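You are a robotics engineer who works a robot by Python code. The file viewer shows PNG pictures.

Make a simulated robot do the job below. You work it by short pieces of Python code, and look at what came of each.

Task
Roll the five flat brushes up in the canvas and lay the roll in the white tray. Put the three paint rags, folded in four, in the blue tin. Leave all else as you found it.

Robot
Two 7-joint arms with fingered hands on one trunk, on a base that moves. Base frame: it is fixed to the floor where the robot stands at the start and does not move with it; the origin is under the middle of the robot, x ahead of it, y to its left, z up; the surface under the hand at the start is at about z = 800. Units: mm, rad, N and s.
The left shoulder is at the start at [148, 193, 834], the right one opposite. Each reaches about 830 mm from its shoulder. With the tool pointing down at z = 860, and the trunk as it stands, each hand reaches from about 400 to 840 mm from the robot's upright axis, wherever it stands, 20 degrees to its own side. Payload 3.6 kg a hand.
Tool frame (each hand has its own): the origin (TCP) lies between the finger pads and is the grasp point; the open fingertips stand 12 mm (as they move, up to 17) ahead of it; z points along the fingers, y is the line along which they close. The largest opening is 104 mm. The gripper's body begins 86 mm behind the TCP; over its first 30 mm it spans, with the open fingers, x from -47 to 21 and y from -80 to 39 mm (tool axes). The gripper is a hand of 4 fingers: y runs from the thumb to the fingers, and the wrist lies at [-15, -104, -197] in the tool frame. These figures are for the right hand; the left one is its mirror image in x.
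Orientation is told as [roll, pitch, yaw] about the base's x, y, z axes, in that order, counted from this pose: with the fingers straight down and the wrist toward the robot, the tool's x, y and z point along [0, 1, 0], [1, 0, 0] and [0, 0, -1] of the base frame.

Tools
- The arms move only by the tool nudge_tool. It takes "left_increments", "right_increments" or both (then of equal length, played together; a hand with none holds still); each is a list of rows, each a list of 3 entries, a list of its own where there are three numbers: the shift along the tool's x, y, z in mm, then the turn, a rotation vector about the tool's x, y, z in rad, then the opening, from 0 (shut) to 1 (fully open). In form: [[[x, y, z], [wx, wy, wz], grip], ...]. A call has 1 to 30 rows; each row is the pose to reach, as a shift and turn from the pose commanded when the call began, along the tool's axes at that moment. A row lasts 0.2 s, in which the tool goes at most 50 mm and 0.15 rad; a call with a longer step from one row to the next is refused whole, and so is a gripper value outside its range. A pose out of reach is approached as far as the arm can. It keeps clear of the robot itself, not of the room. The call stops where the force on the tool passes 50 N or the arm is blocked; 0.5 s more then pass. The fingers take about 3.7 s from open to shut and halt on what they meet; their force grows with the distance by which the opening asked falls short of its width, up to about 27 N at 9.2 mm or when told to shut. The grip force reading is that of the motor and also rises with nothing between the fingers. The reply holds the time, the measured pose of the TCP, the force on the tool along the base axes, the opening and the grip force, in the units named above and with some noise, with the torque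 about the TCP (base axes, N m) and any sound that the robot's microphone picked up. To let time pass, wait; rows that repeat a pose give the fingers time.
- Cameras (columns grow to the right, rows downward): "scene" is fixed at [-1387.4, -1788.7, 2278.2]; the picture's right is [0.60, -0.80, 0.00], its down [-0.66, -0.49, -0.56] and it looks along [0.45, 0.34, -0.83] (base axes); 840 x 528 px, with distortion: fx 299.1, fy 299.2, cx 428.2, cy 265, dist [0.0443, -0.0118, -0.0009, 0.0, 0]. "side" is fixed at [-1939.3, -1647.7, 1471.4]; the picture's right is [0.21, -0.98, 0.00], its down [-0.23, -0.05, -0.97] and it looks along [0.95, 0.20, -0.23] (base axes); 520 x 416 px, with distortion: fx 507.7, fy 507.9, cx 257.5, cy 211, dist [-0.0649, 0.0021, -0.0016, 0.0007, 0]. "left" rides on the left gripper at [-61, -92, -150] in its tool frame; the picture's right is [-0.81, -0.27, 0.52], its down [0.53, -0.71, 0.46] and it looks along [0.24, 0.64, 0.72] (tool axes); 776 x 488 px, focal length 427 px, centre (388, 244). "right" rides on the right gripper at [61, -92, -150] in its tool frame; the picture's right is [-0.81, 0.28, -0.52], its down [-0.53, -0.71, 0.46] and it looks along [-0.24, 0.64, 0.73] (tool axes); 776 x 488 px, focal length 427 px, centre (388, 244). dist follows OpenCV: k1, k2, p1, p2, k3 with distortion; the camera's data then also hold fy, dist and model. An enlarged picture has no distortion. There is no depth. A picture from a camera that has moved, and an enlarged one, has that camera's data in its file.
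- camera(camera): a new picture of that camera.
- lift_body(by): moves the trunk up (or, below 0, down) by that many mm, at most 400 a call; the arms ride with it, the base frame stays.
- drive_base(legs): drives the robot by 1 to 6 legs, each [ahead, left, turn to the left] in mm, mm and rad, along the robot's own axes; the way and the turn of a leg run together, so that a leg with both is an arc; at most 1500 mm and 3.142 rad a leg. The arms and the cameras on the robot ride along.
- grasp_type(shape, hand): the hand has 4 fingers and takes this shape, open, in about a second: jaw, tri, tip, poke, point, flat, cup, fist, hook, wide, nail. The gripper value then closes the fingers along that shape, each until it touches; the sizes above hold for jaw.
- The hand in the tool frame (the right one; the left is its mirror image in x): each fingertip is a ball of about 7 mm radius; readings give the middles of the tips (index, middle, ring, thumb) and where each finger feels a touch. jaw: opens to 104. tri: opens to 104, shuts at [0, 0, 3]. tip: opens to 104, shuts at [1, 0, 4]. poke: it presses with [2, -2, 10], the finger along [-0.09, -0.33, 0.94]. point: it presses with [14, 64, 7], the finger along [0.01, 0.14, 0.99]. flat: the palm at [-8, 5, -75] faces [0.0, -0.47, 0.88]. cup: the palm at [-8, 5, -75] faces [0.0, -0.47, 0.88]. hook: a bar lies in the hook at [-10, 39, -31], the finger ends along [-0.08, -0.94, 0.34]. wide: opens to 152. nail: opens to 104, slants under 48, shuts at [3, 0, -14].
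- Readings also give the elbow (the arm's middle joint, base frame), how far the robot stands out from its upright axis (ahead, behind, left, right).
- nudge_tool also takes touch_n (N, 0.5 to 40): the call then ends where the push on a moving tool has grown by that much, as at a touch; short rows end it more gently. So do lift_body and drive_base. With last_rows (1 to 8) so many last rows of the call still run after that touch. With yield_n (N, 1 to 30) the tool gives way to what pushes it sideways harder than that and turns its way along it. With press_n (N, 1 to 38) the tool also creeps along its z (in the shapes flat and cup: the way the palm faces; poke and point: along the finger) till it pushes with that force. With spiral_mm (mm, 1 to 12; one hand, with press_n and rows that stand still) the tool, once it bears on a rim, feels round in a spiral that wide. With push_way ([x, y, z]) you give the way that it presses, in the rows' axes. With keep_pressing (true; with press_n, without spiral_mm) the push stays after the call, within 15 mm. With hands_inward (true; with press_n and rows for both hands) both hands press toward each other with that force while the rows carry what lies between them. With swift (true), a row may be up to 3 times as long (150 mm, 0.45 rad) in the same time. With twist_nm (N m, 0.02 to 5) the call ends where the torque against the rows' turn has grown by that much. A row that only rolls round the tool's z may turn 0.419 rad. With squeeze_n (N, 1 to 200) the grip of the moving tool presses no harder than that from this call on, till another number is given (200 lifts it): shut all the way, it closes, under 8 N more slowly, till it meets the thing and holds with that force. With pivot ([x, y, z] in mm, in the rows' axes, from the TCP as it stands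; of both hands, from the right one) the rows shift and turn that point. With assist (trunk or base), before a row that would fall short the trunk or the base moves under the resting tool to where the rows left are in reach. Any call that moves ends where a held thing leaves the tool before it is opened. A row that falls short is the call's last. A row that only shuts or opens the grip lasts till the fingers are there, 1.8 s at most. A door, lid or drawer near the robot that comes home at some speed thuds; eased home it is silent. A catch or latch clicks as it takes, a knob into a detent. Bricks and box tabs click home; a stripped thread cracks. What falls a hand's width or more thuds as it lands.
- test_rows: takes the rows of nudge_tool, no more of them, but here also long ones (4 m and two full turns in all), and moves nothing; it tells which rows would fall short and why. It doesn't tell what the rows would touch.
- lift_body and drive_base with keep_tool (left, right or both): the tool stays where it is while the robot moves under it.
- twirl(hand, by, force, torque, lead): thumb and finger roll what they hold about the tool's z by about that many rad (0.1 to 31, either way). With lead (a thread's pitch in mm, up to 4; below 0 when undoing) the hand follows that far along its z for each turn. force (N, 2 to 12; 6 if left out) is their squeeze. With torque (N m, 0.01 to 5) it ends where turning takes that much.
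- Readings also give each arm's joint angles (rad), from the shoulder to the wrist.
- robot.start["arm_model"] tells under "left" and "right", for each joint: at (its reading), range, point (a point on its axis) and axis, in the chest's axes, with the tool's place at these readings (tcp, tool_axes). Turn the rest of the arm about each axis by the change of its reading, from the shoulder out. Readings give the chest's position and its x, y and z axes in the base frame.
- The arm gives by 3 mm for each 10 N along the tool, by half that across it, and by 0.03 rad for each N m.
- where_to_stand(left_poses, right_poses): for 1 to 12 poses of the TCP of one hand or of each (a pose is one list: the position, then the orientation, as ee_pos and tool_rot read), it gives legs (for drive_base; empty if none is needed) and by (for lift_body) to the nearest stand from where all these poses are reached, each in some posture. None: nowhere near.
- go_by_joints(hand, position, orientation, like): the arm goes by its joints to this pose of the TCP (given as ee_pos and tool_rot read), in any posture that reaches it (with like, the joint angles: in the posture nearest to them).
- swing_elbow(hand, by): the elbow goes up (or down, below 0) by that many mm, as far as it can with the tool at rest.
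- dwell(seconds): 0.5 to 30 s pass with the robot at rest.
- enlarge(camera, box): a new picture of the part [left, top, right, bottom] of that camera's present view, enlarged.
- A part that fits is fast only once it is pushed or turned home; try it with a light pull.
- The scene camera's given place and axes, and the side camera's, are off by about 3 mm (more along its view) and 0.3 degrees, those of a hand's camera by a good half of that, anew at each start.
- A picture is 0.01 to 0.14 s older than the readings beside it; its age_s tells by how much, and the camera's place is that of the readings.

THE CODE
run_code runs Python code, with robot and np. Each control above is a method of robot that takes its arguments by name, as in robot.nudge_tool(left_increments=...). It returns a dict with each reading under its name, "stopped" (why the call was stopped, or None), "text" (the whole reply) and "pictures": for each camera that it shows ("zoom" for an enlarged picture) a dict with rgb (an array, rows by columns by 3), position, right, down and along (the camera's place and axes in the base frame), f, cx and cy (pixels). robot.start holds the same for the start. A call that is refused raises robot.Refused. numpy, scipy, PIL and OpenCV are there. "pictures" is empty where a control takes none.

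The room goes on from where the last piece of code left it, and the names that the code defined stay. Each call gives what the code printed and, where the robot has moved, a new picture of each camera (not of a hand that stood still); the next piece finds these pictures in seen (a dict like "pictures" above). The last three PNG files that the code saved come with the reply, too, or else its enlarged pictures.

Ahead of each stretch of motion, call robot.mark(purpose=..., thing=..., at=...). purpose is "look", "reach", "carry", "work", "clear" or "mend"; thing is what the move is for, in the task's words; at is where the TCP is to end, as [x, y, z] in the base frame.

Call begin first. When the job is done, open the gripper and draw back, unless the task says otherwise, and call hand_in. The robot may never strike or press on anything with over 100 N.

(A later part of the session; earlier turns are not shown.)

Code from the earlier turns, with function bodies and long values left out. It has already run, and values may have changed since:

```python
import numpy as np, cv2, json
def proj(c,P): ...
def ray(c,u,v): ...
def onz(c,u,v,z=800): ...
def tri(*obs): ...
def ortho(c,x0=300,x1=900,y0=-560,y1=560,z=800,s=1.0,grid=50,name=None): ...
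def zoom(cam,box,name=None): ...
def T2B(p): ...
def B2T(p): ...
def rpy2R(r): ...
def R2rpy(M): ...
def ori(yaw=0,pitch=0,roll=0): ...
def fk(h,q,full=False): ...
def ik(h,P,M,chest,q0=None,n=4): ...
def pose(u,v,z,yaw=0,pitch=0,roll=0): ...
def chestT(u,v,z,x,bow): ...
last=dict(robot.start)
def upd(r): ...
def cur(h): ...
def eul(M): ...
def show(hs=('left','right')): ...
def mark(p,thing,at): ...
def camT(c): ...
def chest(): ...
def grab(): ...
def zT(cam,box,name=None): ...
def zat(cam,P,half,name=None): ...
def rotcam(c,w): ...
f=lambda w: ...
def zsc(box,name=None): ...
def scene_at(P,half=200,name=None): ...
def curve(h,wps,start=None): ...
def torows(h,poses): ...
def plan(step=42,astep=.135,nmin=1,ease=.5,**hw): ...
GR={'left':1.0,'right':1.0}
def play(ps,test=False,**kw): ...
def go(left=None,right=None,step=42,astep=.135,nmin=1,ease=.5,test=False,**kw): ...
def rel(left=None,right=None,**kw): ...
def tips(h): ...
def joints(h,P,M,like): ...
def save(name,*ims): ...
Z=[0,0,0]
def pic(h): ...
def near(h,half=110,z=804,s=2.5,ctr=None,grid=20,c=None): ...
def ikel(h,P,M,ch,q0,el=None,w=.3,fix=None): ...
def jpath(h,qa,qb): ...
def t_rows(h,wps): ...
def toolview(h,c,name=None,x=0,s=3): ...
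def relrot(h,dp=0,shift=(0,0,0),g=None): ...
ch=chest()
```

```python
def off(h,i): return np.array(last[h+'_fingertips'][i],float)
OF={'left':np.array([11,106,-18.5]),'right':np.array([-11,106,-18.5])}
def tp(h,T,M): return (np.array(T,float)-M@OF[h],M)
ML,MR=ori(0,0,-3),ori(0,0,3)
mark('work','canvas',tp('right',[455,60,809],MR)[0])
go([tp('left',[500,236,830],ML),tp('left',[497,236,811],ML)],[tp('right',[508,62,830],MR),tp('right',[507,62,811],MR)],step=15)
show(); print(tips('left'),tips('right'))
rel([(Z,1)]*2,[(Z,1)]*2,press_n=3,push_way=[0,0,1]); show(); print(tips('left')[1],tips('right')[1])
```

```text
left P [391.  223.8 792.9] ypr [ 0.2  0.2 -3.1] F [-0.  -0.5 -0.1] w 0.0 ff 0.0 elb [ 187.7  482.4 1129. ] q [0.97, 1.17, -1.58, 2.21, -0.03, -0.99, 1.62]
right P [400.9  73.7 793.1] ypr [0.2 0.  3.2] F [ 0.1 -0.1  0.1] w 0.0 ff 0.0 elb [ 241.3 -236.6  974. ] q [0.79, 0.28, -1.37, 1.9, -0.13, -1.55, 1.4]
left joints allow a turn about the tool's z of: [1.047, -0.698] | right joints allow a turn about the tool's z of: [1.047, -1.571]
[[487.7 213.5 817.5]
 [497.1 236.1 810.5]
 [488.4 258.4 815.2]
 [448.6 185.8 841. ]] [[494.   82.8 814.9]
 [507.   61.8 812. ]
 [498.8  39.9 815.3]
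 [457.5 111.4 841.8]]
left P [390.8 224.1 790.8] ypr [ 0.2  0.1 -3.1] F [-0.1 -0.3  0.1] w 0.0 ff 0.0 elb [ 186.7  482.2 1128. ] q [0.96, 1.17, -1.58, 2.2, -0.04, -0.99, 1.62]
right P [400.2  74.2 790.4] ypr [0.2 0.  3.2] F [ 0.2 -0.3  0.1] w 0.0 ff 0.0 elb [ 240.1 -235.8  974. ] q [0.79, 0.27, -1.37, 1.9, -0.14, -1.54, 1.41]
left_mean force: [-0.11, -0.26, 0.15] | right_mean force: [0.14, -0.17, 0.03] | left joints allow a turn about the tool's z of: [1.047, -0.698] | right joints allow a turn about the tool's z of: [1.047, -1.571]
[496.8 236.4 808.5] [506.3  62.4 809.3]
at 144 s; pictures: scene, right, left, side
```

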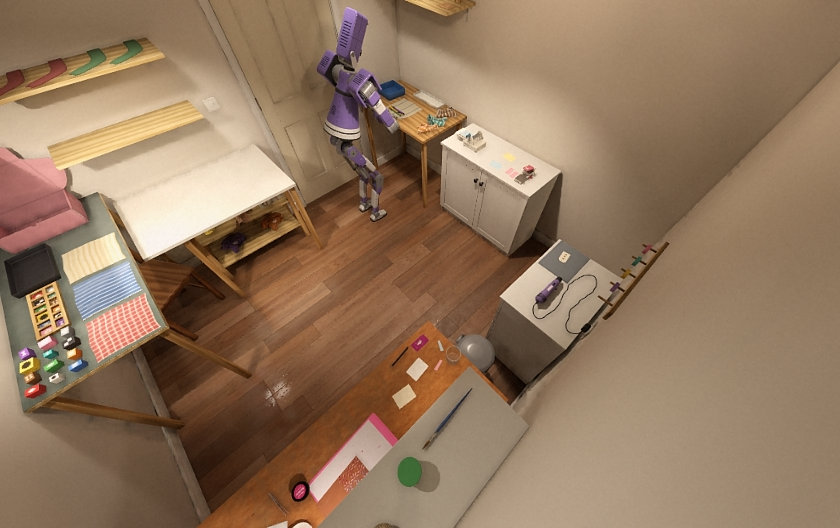

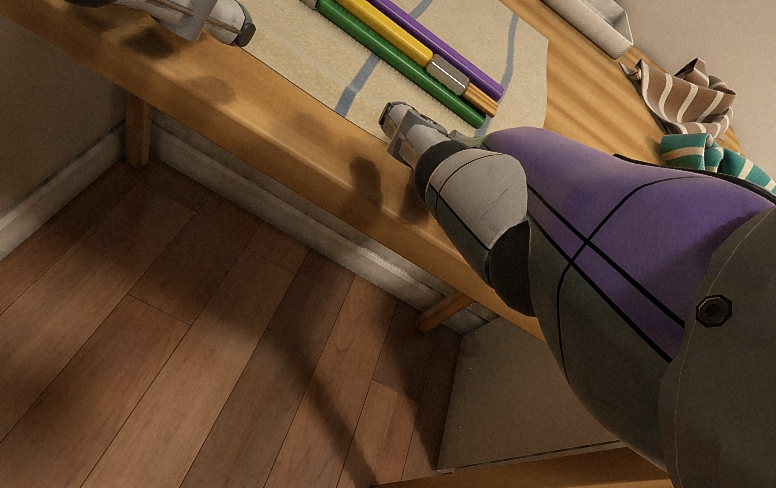

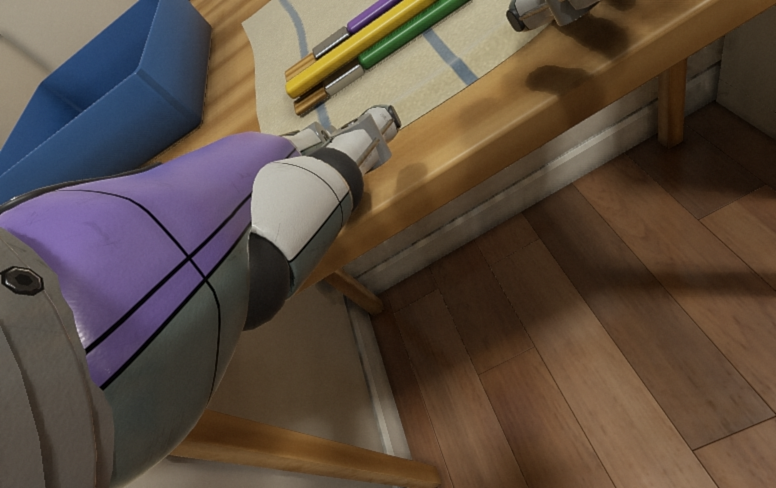

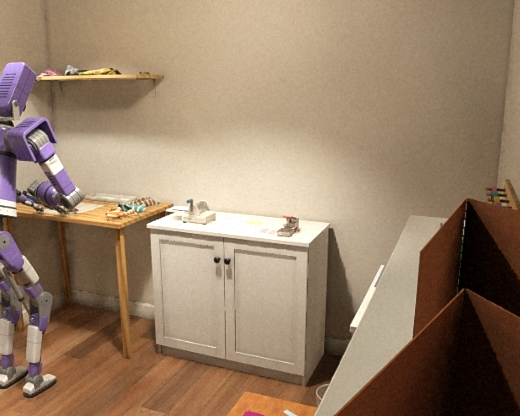

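```python
n=9
L_=[([0,0,-1],1)]*3+[([-42*max(0,(i+1)/n*1.2-.2),0,-1],1) for i in range(n)]
R_=[([0,0,-1.5],1)]*3+[([-52*(i+1)/n,0,-1.5],1) for i in range(n)]
rel(L_,R_,press_n=3,push_way=[0,0,1]); show(); print(tips('left')[1],tips('right')[1])
zoom('side',[30,195,95,225],'a.png'); save('b.png',near('left',z=803,half=130,ctr=[520,170],s=2.2),near('right',z=803,half=130,ctr=[520,120],s=2.2))
```

```text
left P [349.5 223.8 786.3] ypr [ 0.2 -0.5 -3.1] F [ 0.8 -0.6  3.3] w 0.0 ff 0.0 elb [ 167.5  486.9 1127. ] q [0.85, 1.2, -1.59, 2.27, -0.2, -1.03, 1.71]
right P [349.   74.7 785.7] ypr [ 0.1 -0.5  3.2] F [1.1 0.3 2.9] w 0.0 ff 0.0 elb [ 211.  -238.1  962. ] q [0.69, 0.28, -1.44, 1.98, -0.26, -1.61, 1.45]
left joints allow a turn about the tool's z of: [1.222, -1.745] | right joints allow a turn about the tool's z of: [0.873, -1.92]
[456.1 235.1 807.3] [455.4  62.7 806.8]
at 147 s; pictures: scene, right, left, side, a.png, b.png
```

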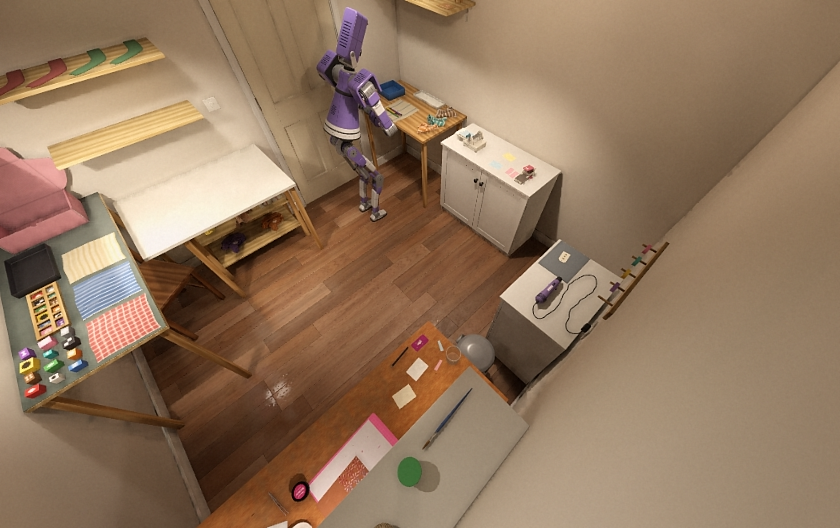

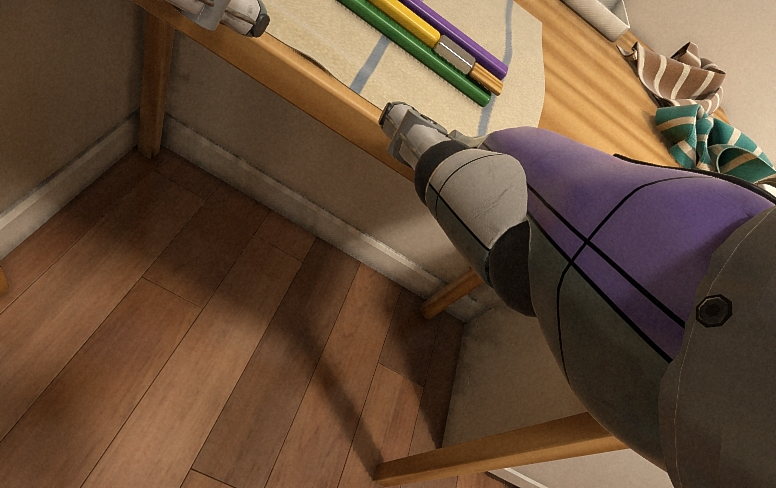

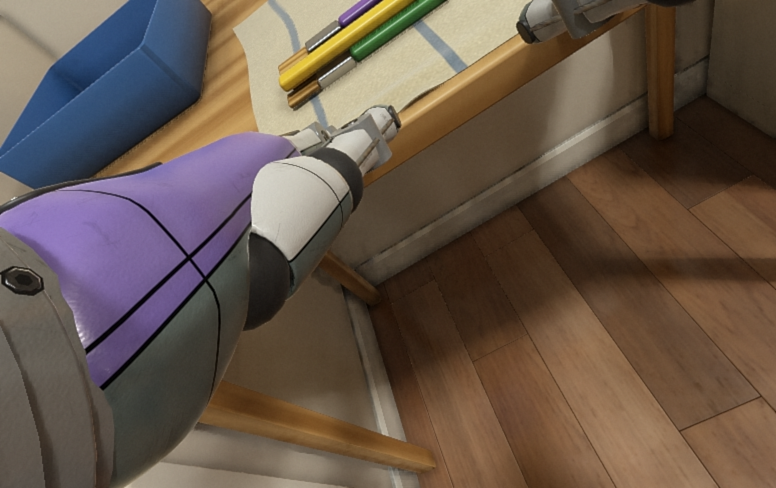

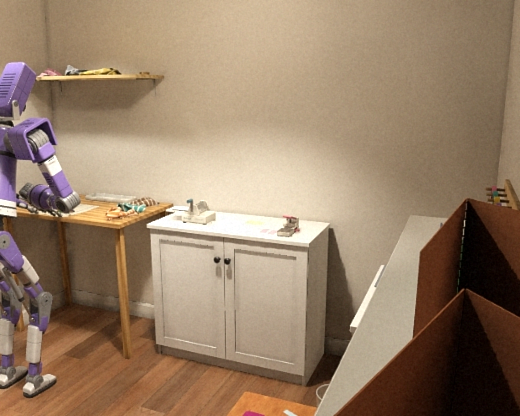

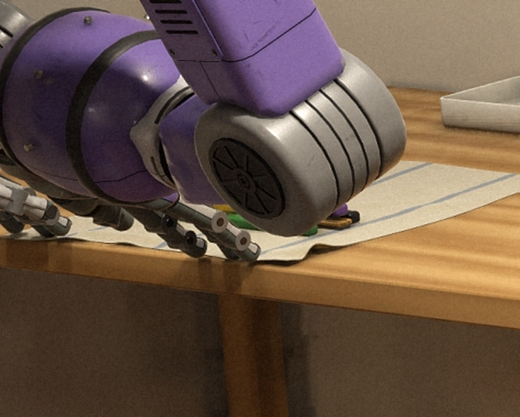

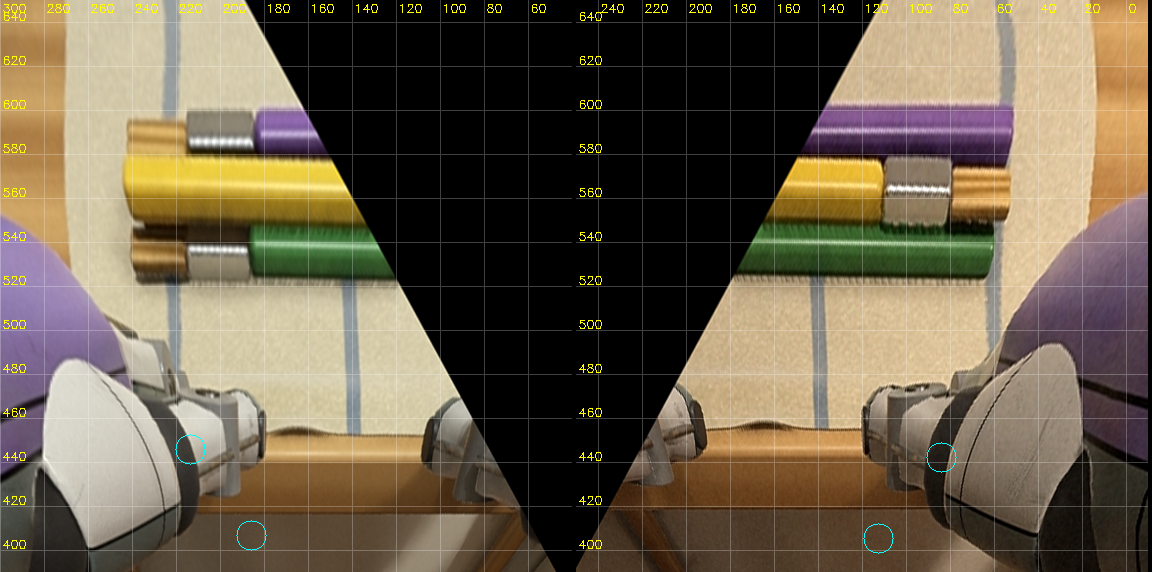

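```python
go([tp('left',[462,236,818],ML),tp('left',[484,236,818],ML),tp('left',[487,236,806],ML)],[tp('right',[462,62,818],MR),tp('right',[484,62,818],MR),tp('right',[487,62,805.5],MR)],step=12)
n=6
rows=[([0,0,0],1)]*2+[([-31*(i+1)/n,0,0],1) for i in range(n)]
rel(rows,rows,press_n=3,push_way=[0,0,1]); show(); print(tips('left')[1],tips('right')[1])
mark('reach','canvas',tp('right',[400,60,780],MR)[0])
go([tp('left',[452,236,820],ML),tp('left',[405,234,818],ML),tp('left',[392,232,790],ML)],[tp('right',[452,62,820],MR),tp('right',[405,62,818],MR),tp('right',[392,62,790],MR)],step=20)
show(); print(tips('left'),tips('right'))
zoom('side',[20,195,85,225],'a.png'); save('b.png',near('left',z=800,half=130,ctr=[480,170],s=2.2),near('right',z=800,half=130,ctr=[480,120],s=2.2)); scene_at([450,100,805],60,'c.png'); None
```

```text
left P [350.2 223.8 786.9] ypr [-0.2 -0.1 -3. ] F [0.7 0.  3.7] w 0.0 ff 0.1 elb [ 165.4  487.5 1127. ] q [0.83, 1.21, -1.56, 2.27, -0.18, -1.03, 1.68]
right P [350.4  74.  787. ] ypr [ 0.2 -0.2  2.7] F [ 1.4 -0.2  3.5] w 0.0 ff 0.0 elb [ 210.9 -237.1  961. ] q [0.69, 0.28, -1.42, 1.98, -0.26, -1.62, 1.43]
left joints allow a turn about the tool's z of: [1.047, -1.745] | right joints allow a turn about the tool's z of: [0.873, -1.745]
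[457.8 235.8 806.2] [456.   62.7 806.7]
left P [285.  219.6 771.7] ypr [-0.3  0.6 -3.1] F [-0.1 -0.4  0.3] w 0.0 ff 0.0 elb [ 141.7  489.3 1120. ] q [0.66, 1.22, -1.61, 2.32, -0.4, -1.09, 1.79]
right P [284.7  73.8 771.6] ypr [-0.3  0.5  3. ] F [ 0.  -0.2  0. ] w 0.0 ff 0.1 elb [ 174.7 -239.6  951. ] q [0.57, 0.29, -1.52, 2.01, -0.39, -1.66, 1.51]
left joints allow a turn about the tool's z of: [1.222, -0.698] | right joints allow a turn about the tool's z of: [0.698, -2.094]
[[381.7 208.4 795.6]
 [390.9 231.1 789.6]
 [382.8 253.3 793.3]
 [342.6 181.  819.4]] [[378.6  83.3 793.2]
 [390.8  61.  788.6]
 [382.5  39.2 793.1]
 [342.1 111.2 819.6]]
at 153 s; pictures: scene, right, left, side, a.png, b.png, c.png
```

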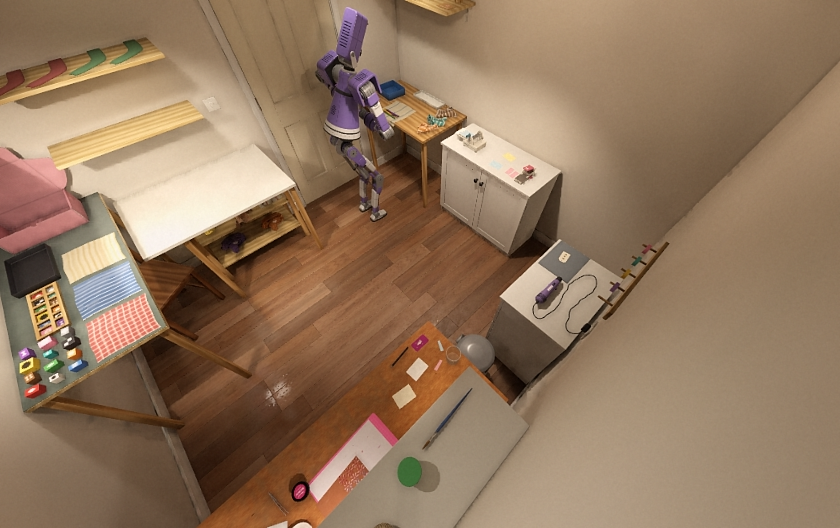

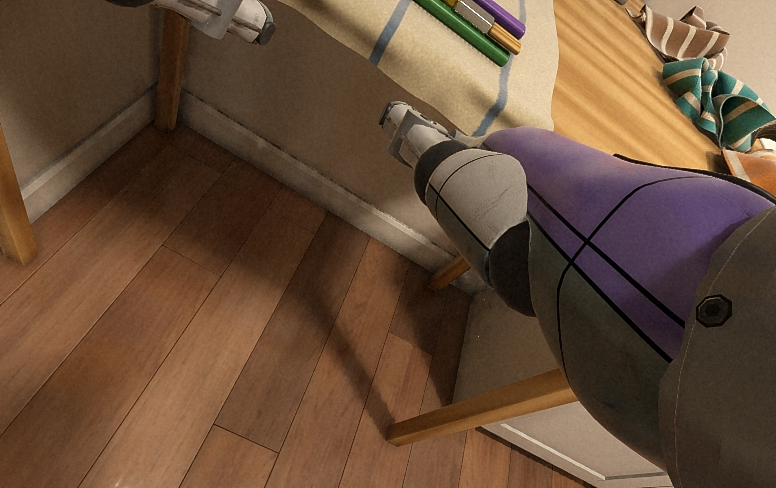

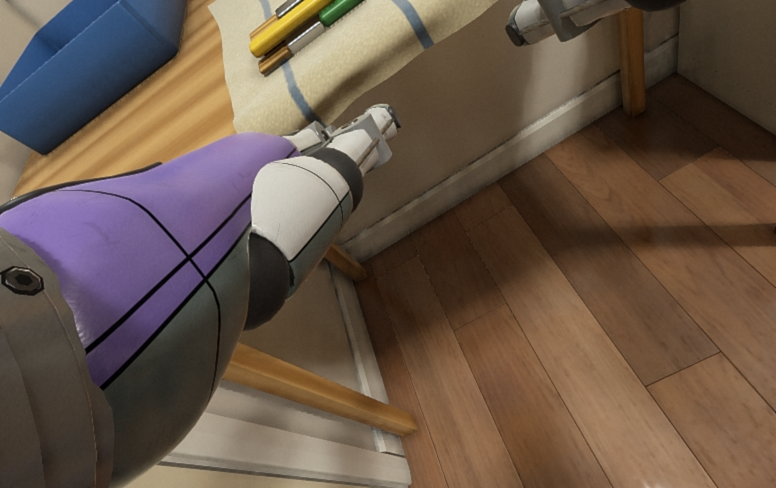

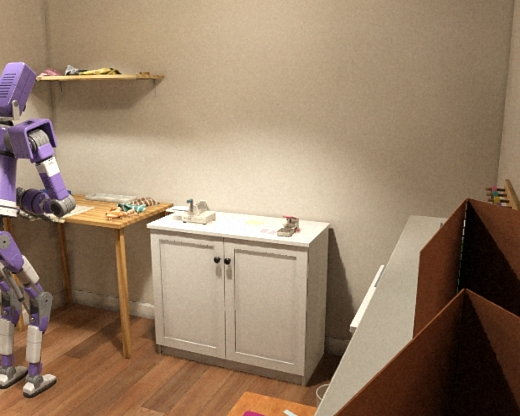

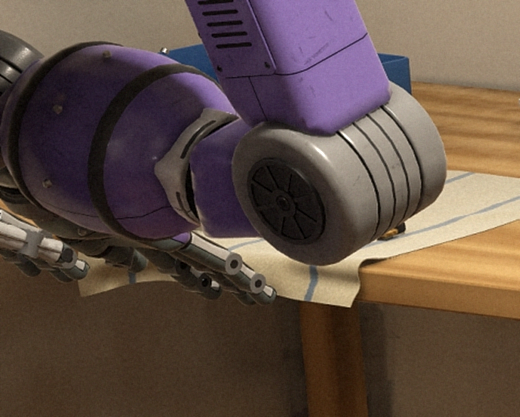

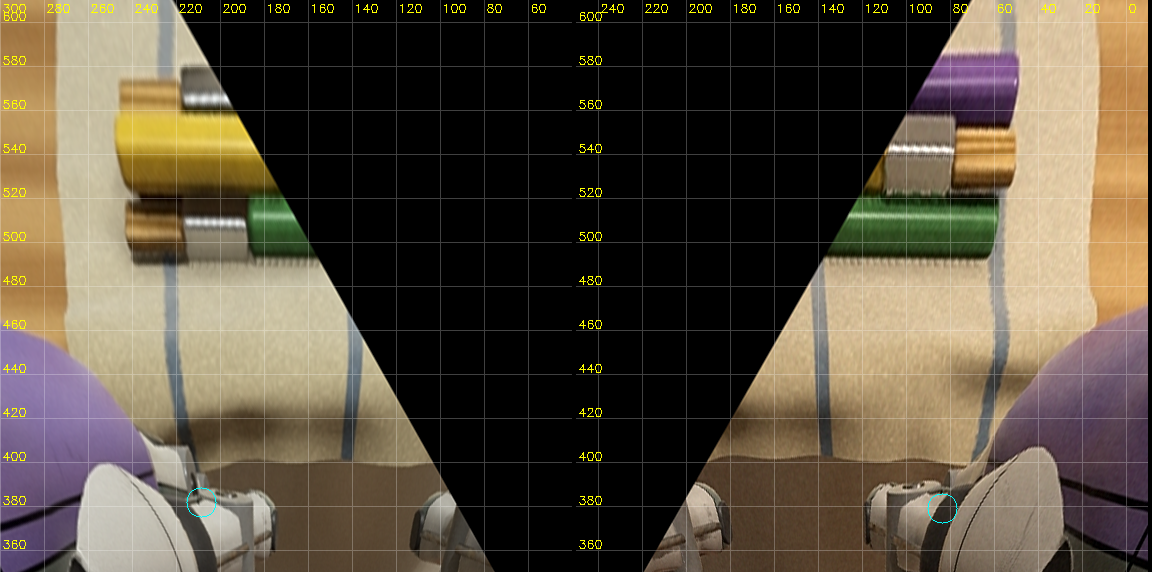

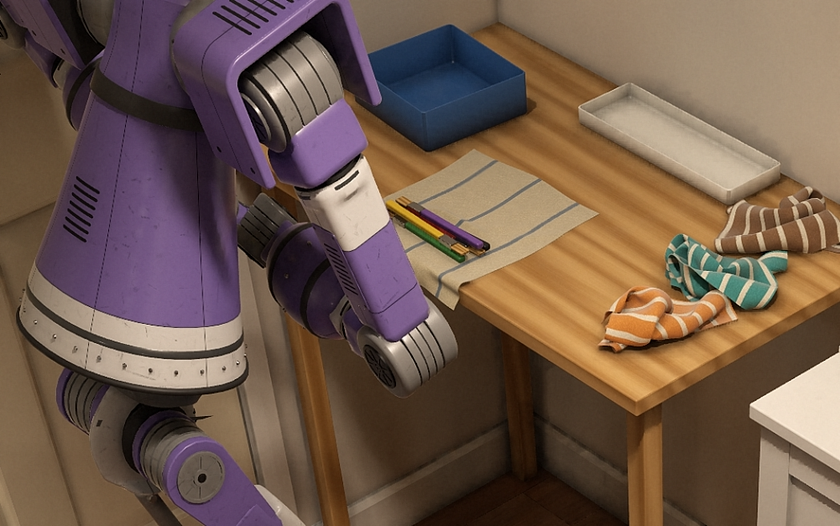

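```python
cL,cR=pic('left'),pic('right')
print('mid stripe hem',tri((cL,428,47),(cR,374,64)))
zs_=zT('side',[20,195,85,225]); zc=scene_at([450,100,805],60)
print('right corner',tri((zs_,351,307),(zc,454,310)),'right stripe',tri((zs_,309,301),(zc,437,299),(cR,478,135)))
print('left corner',onz(zs_,80,295,785), 'pile foot',onz(cL,265,75,802),onz(cR,505,66,802))
```

```text
mid stripe hem (array([455.4, 136.6, 767.9]), [np.float64(0.5445033416673168), np.float64(0.5445033416672284)])
right corner (array([446.8,  27.5, 762.9]), [np.float64(1.106093985585825), np.float64(1.1060939855859344)]) right stripe (array([440.4,  55.6, 771.1]), [np.float64(5.341239407093198), np.float64(1.490739890617546), np.float64(6.437995922873205)])
left corner [336.2 159.4 785. ] pile foot [487.7 238.  802. ] [493.4  60.4 802. ]
at 153 s; pictures: 249_zoom.png, 251_zoom.png
```

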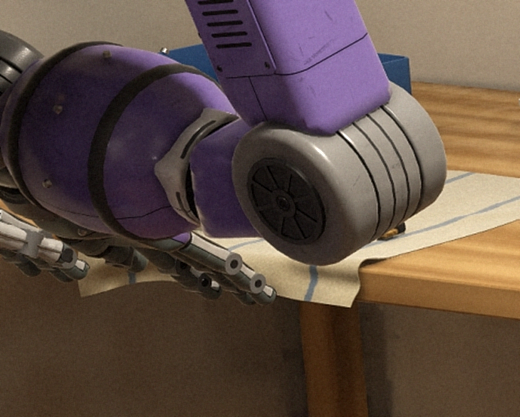

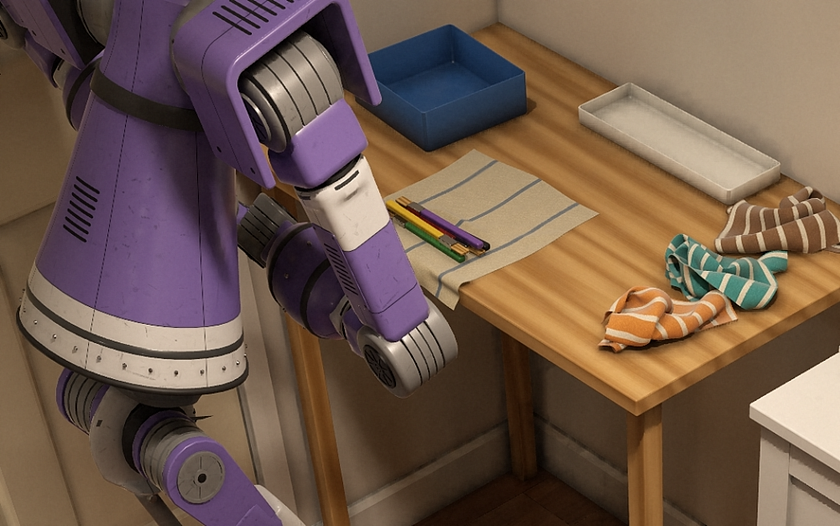

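```python
mark('work','canvas',tp('right',[442,62,812],MR)[0])
def both(path,vl=232,vr=62,**kw):
    wl=[tp('left',[p[0],vl,p[1]],ori(0,p[2] if len(p)>2 else 0,-3)) for p in path]
    wr=[tp('right',[p[0],vr,p[1]],ori(0,p[2] if len(p)>2 else 0,3)) for p in path]
    return go(wl,wr,**kw)
path=[(405,755,-5),(435,750,-8),(453,752,-8),(454,761,-8),(445,768,-8),(438,779,-8),(437.5,795,-8),(440,811,-8)]
r=both(path,step=10,nmin=20,ease=.2,test=True)
if 'every row' in r['text']:
    both(path,step=10,nmin=20,ease=.2); show(); print(tips('left')[1],tips('right')[1])
zoom('side',[20,190,85,220],'a.png'); scene_at([450,100,805],60,'c.png'); None
```

```text
22 rows: every row is in reach
left fingertips at the last pose, as now bent (base frame): [[460.0, 130.0, 816.0], [475.0, 150.0, 811.0], [469.0, 174.0, 813.0], [414.0, 110.0, 834.0]]
right fingertips at the last pose, as now bent (base frame): [[436.0, 6.0, 813.0], [445.0, -18.0, 811.0], [432.0, -38.0, 813.0], [402.0, 40.0, 834.0]]
left P [337.5 220.3 778.6] ypr [ 0.1 -7.8 -2.9] F [0.1 0.  0. ] w 0.0 ff 0.0 elb [ 152.8  484.2 1113. ] q [0.72, 1.18, -1.6, 2.25, -0.5, -1.09, 1.84]
right P [337.7  74.4 778. ] ypr [-0.2 -7.5  3.1] F [0.2 0.2 0.2] w 0.0 ff 0.1 elb [ 195.1 -239.9  956. ] q [0.64, 0.29, -1.52, 1.96, -0.46, -1.59, 1.52]
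left joints allow a turn about the tool's z of: [5.236, -0.698] | right joints allow a turn about the tool's z of: [0.873, -2.094]
[439.6 232.5 811.8] [440.5  61.8 809.7]
at 158 s; pictures: scene, right, left, side, a.png, c.png
```

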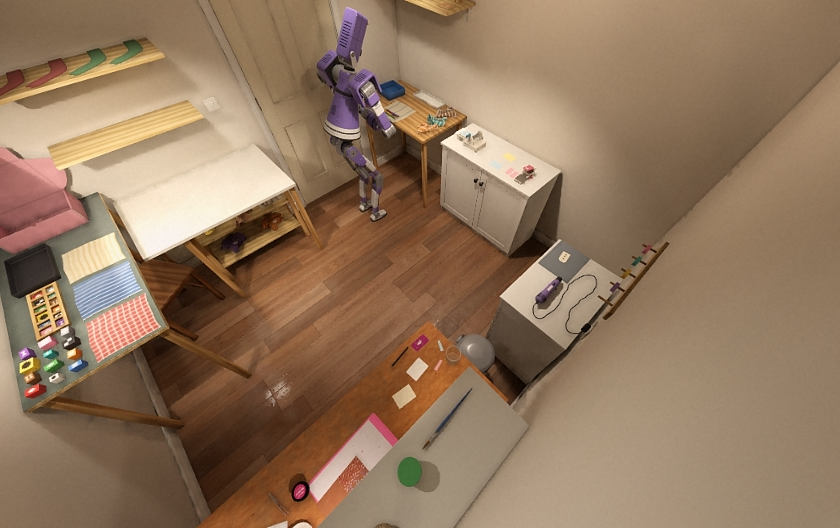

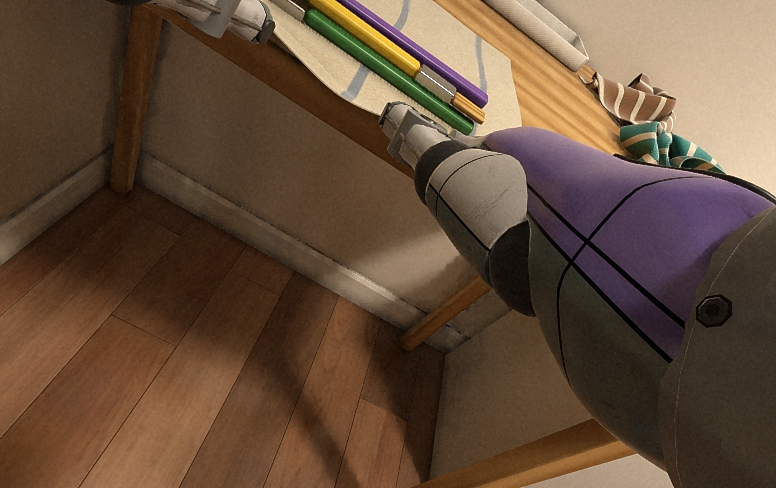

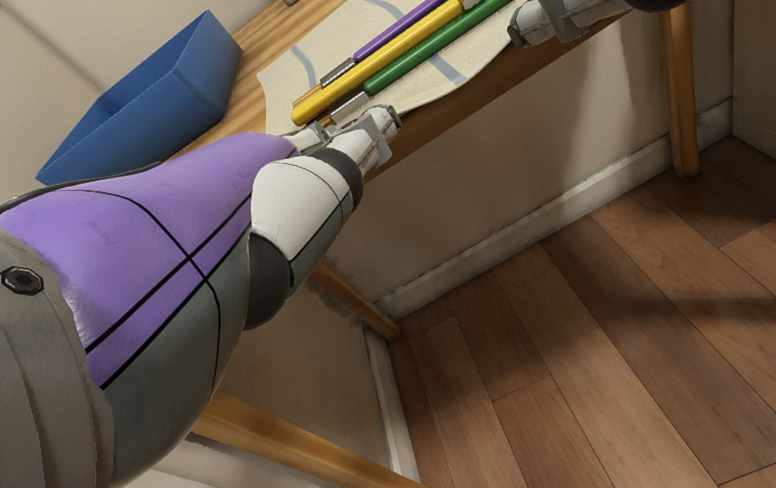

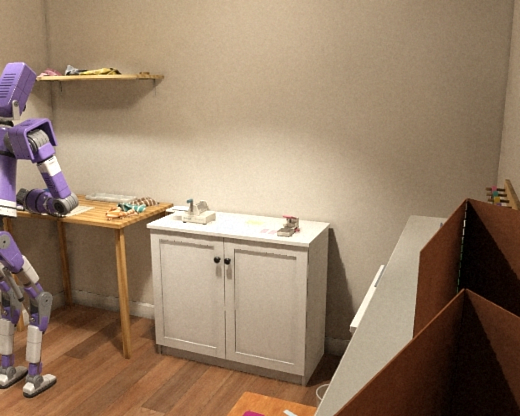

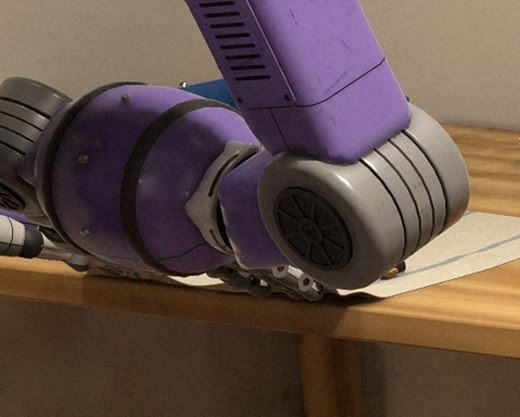

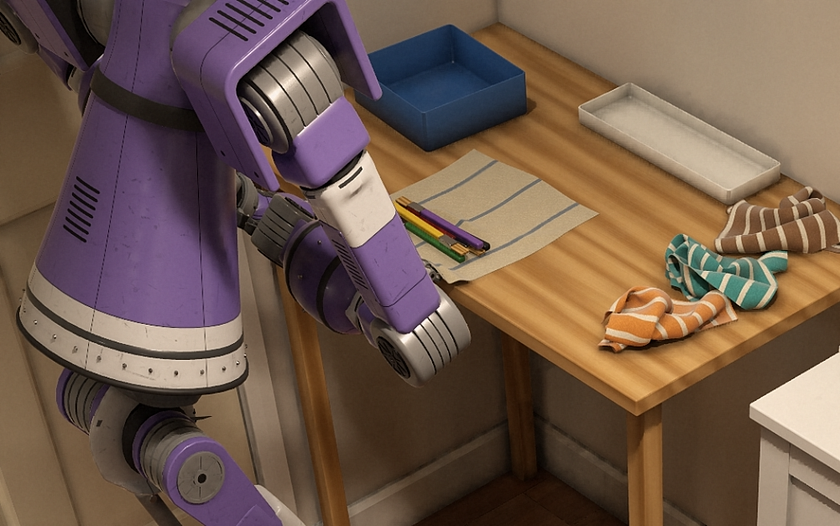

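```python
zoom('right',[270,20,530,183],'a.png'); zoom('left',[250,10,540,192],'b.png'); zoom('side',[45,205,75,225],'c.png'); None
```

```text
at 158 s; pictures: a.png, b.png, c.png
```

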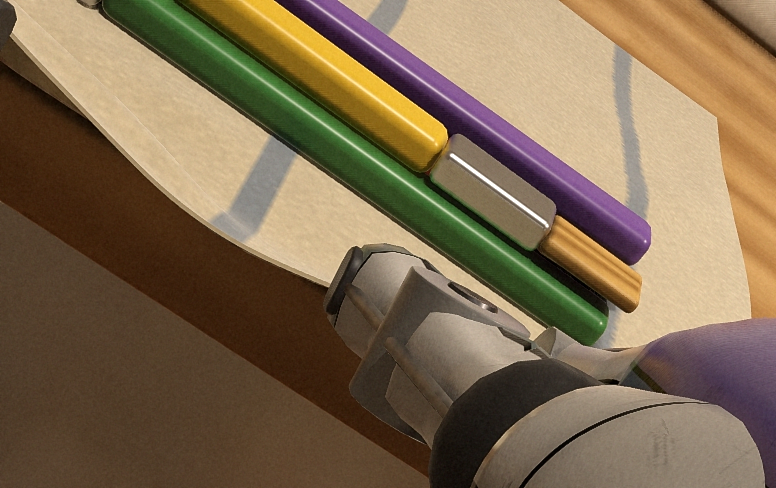

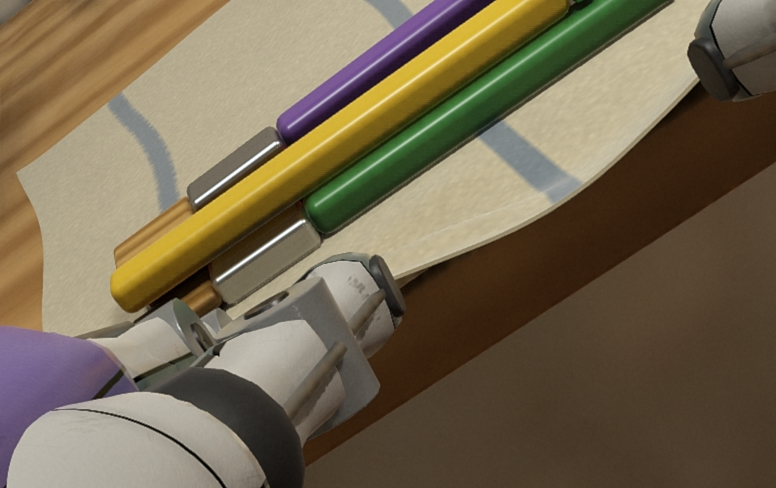

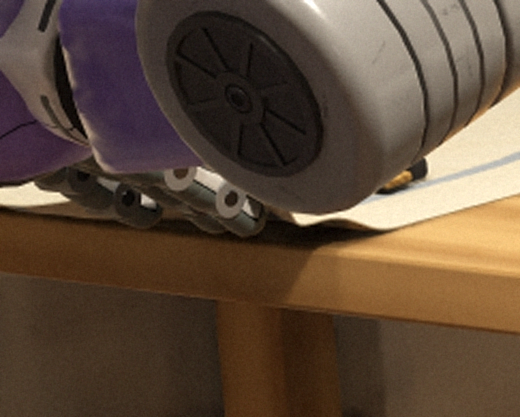

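```python
mark('work','canvas',tp('right',[540,66,826],MR)[0])
both([(447,821,-8),(461,832,-8),(481,840,-6),(503,840,-3)],vl=229,vr=65,step=9,ease=.2); show()
zoom('side',[30,185,95,220],'a.png'); scene_at([500,100,805],60,'c.png'); None
```

```text
left P [397.8 216.8 816.8] ypr [ 0.1 -3.3 -3.1] F [-0.2 -0.4  0.2] w 0.0 ff 0.1 elb [ 180.2  484.1 1129. ] q [0.91, 1.18, -1.49, 2.28, -0.07, -1.05, 1.6]
right P [398.4  76.5 817. ] ypr [ 0.2 -3.3  3.3] F [ 0.4 -0.   0. ] w 0.0 ff 0.0 elb [ 235.6 -233.6  971. ] q [0.77, 0.27, -1.36, 1.98, -0.21, -1.61, 1.38]
left joints allow a turn about the tool's z of: [1.047, -0.698] | right joints allow a turn about the tool's z of: [0.698, -1.745]
at 160 s; pictures: scene, right, left, side, a.png, c.png
```

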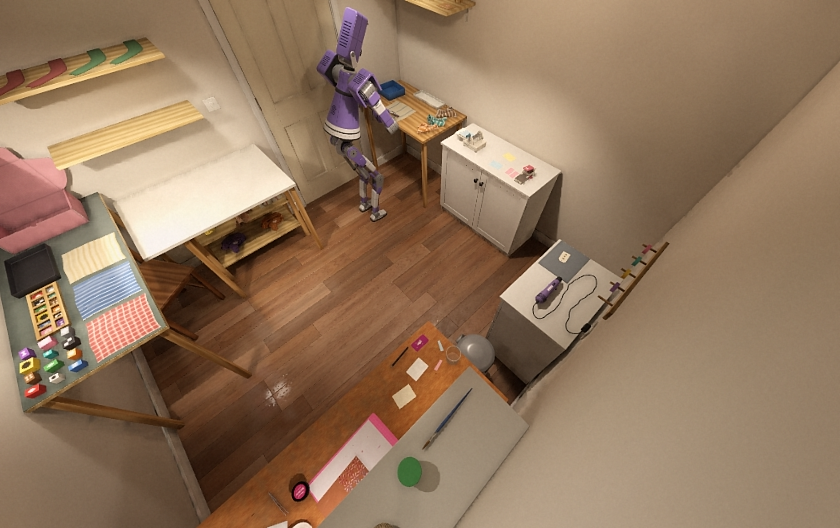

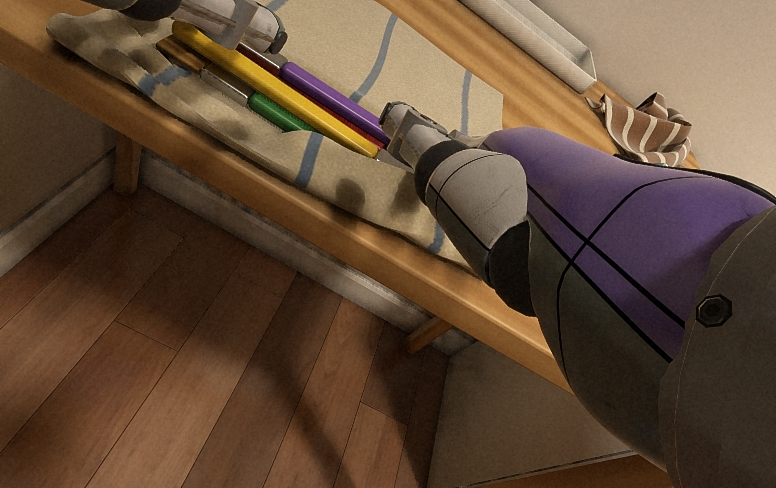

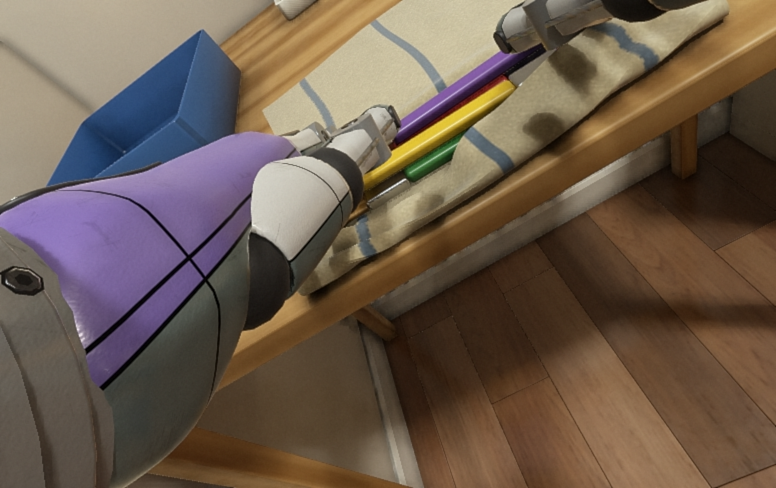

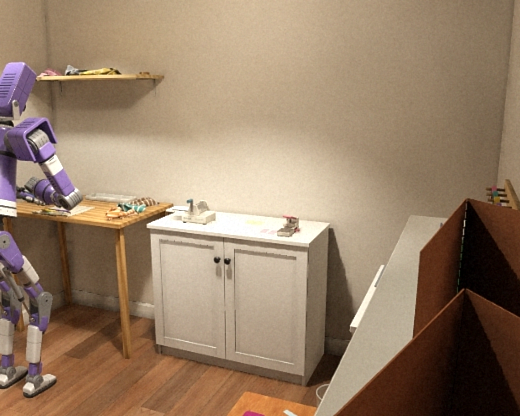

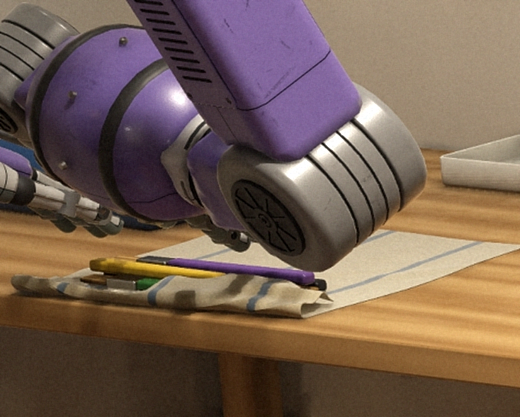

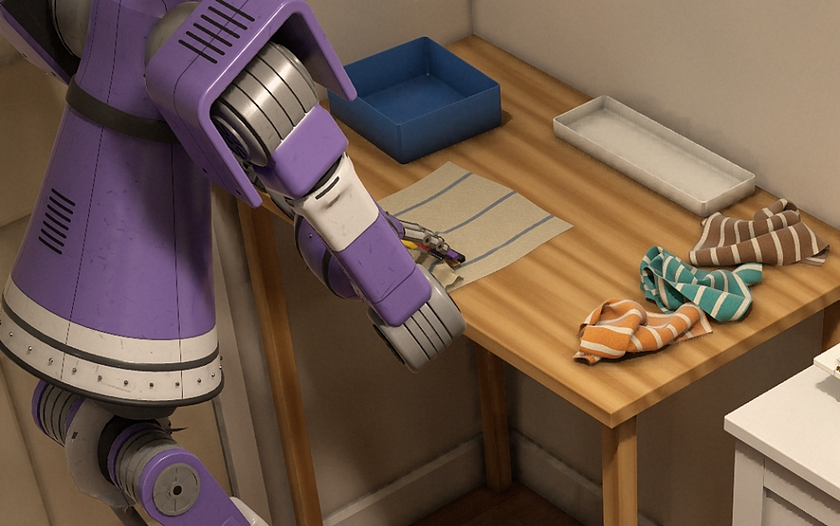

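```python
zoom('right',[30,0,400,233],'a.png'); zoom('left',[280,0,740,289],'b.png')
save('c.png',near('left',z=808,half=150,ctr=[510,146],s=1.9),near('right',z=808,half=150,ctr=[510,146],s=1.9))
```

```text
at 160 s; pictures: a.png, b.png, c.png
```

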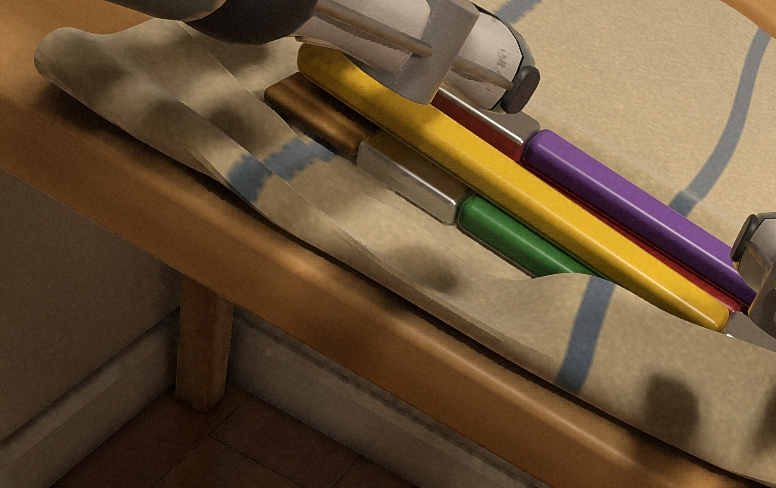

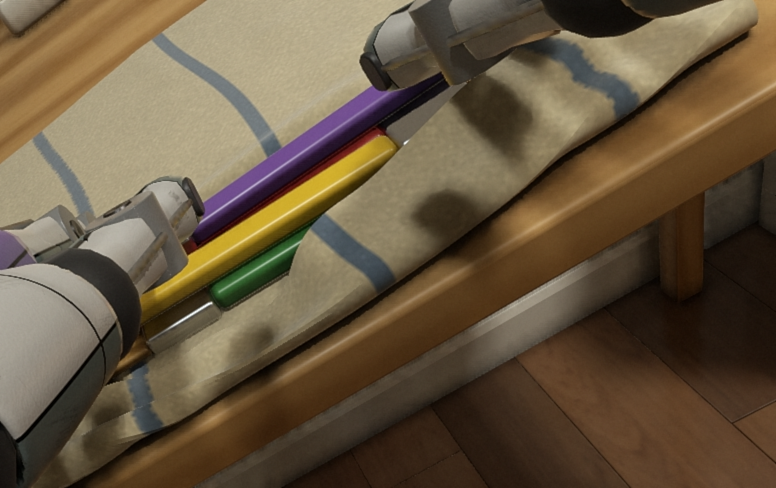

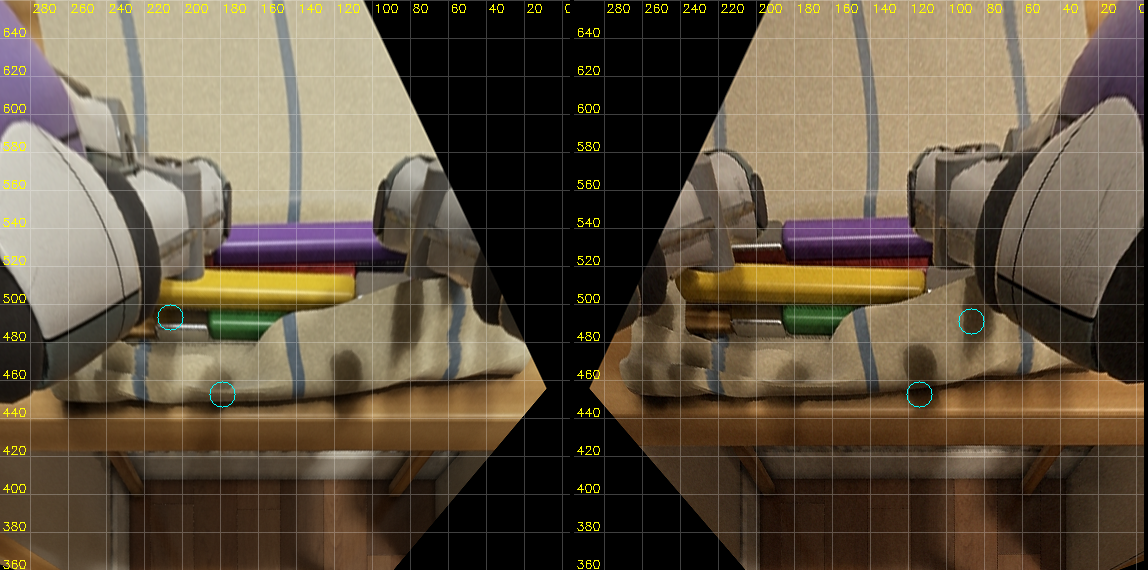

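```python
def sweep(h,path,roll=3,yaw=0,**kw):
    s=-1 if h=='left' else 1
    return go(**{h:[tp(h,p[:3],ori(yaw,p[3] if len(p)>3 else 0,s*roll)) for p in path]},**kw)
mark('work','canvas',tp('right',[530,68,826],MR)[0])
sweep('right',[(460,68,838),(441,68,822),(443,68,809)],step=14)
sweep('right',[(468,68,809),(477,68,816),(486,68,824),(497,68,827),(526,68,827)],step=7,ease=.2); show(['right'])
zoom('left',[280,0,740,289],'b.png'); zoom('side',[30,185,95,220],'a.png')
save('c.png',near('left',z=812,half=150,ctr=[510,146],s=1.9),near('right',z=812,half=150,ctr=[510,146],s=1.9))
```

```text
right P [419.5  80.1 808.8] ypr [-0.2 -0.1  3. ] F [-0.1  0.2  0.2] w 0.0 ff 0.1 elb [ 249.3 -225.   976. ] q [0.81, 0.24, -1.31, 1.89, -0.11, -1.58, 1.35]
right joints allow a turn about the tool's z of: [1.047, -1.571]
at 165 s; pictures: scene, right, side, b.png, a.png, c.png
```

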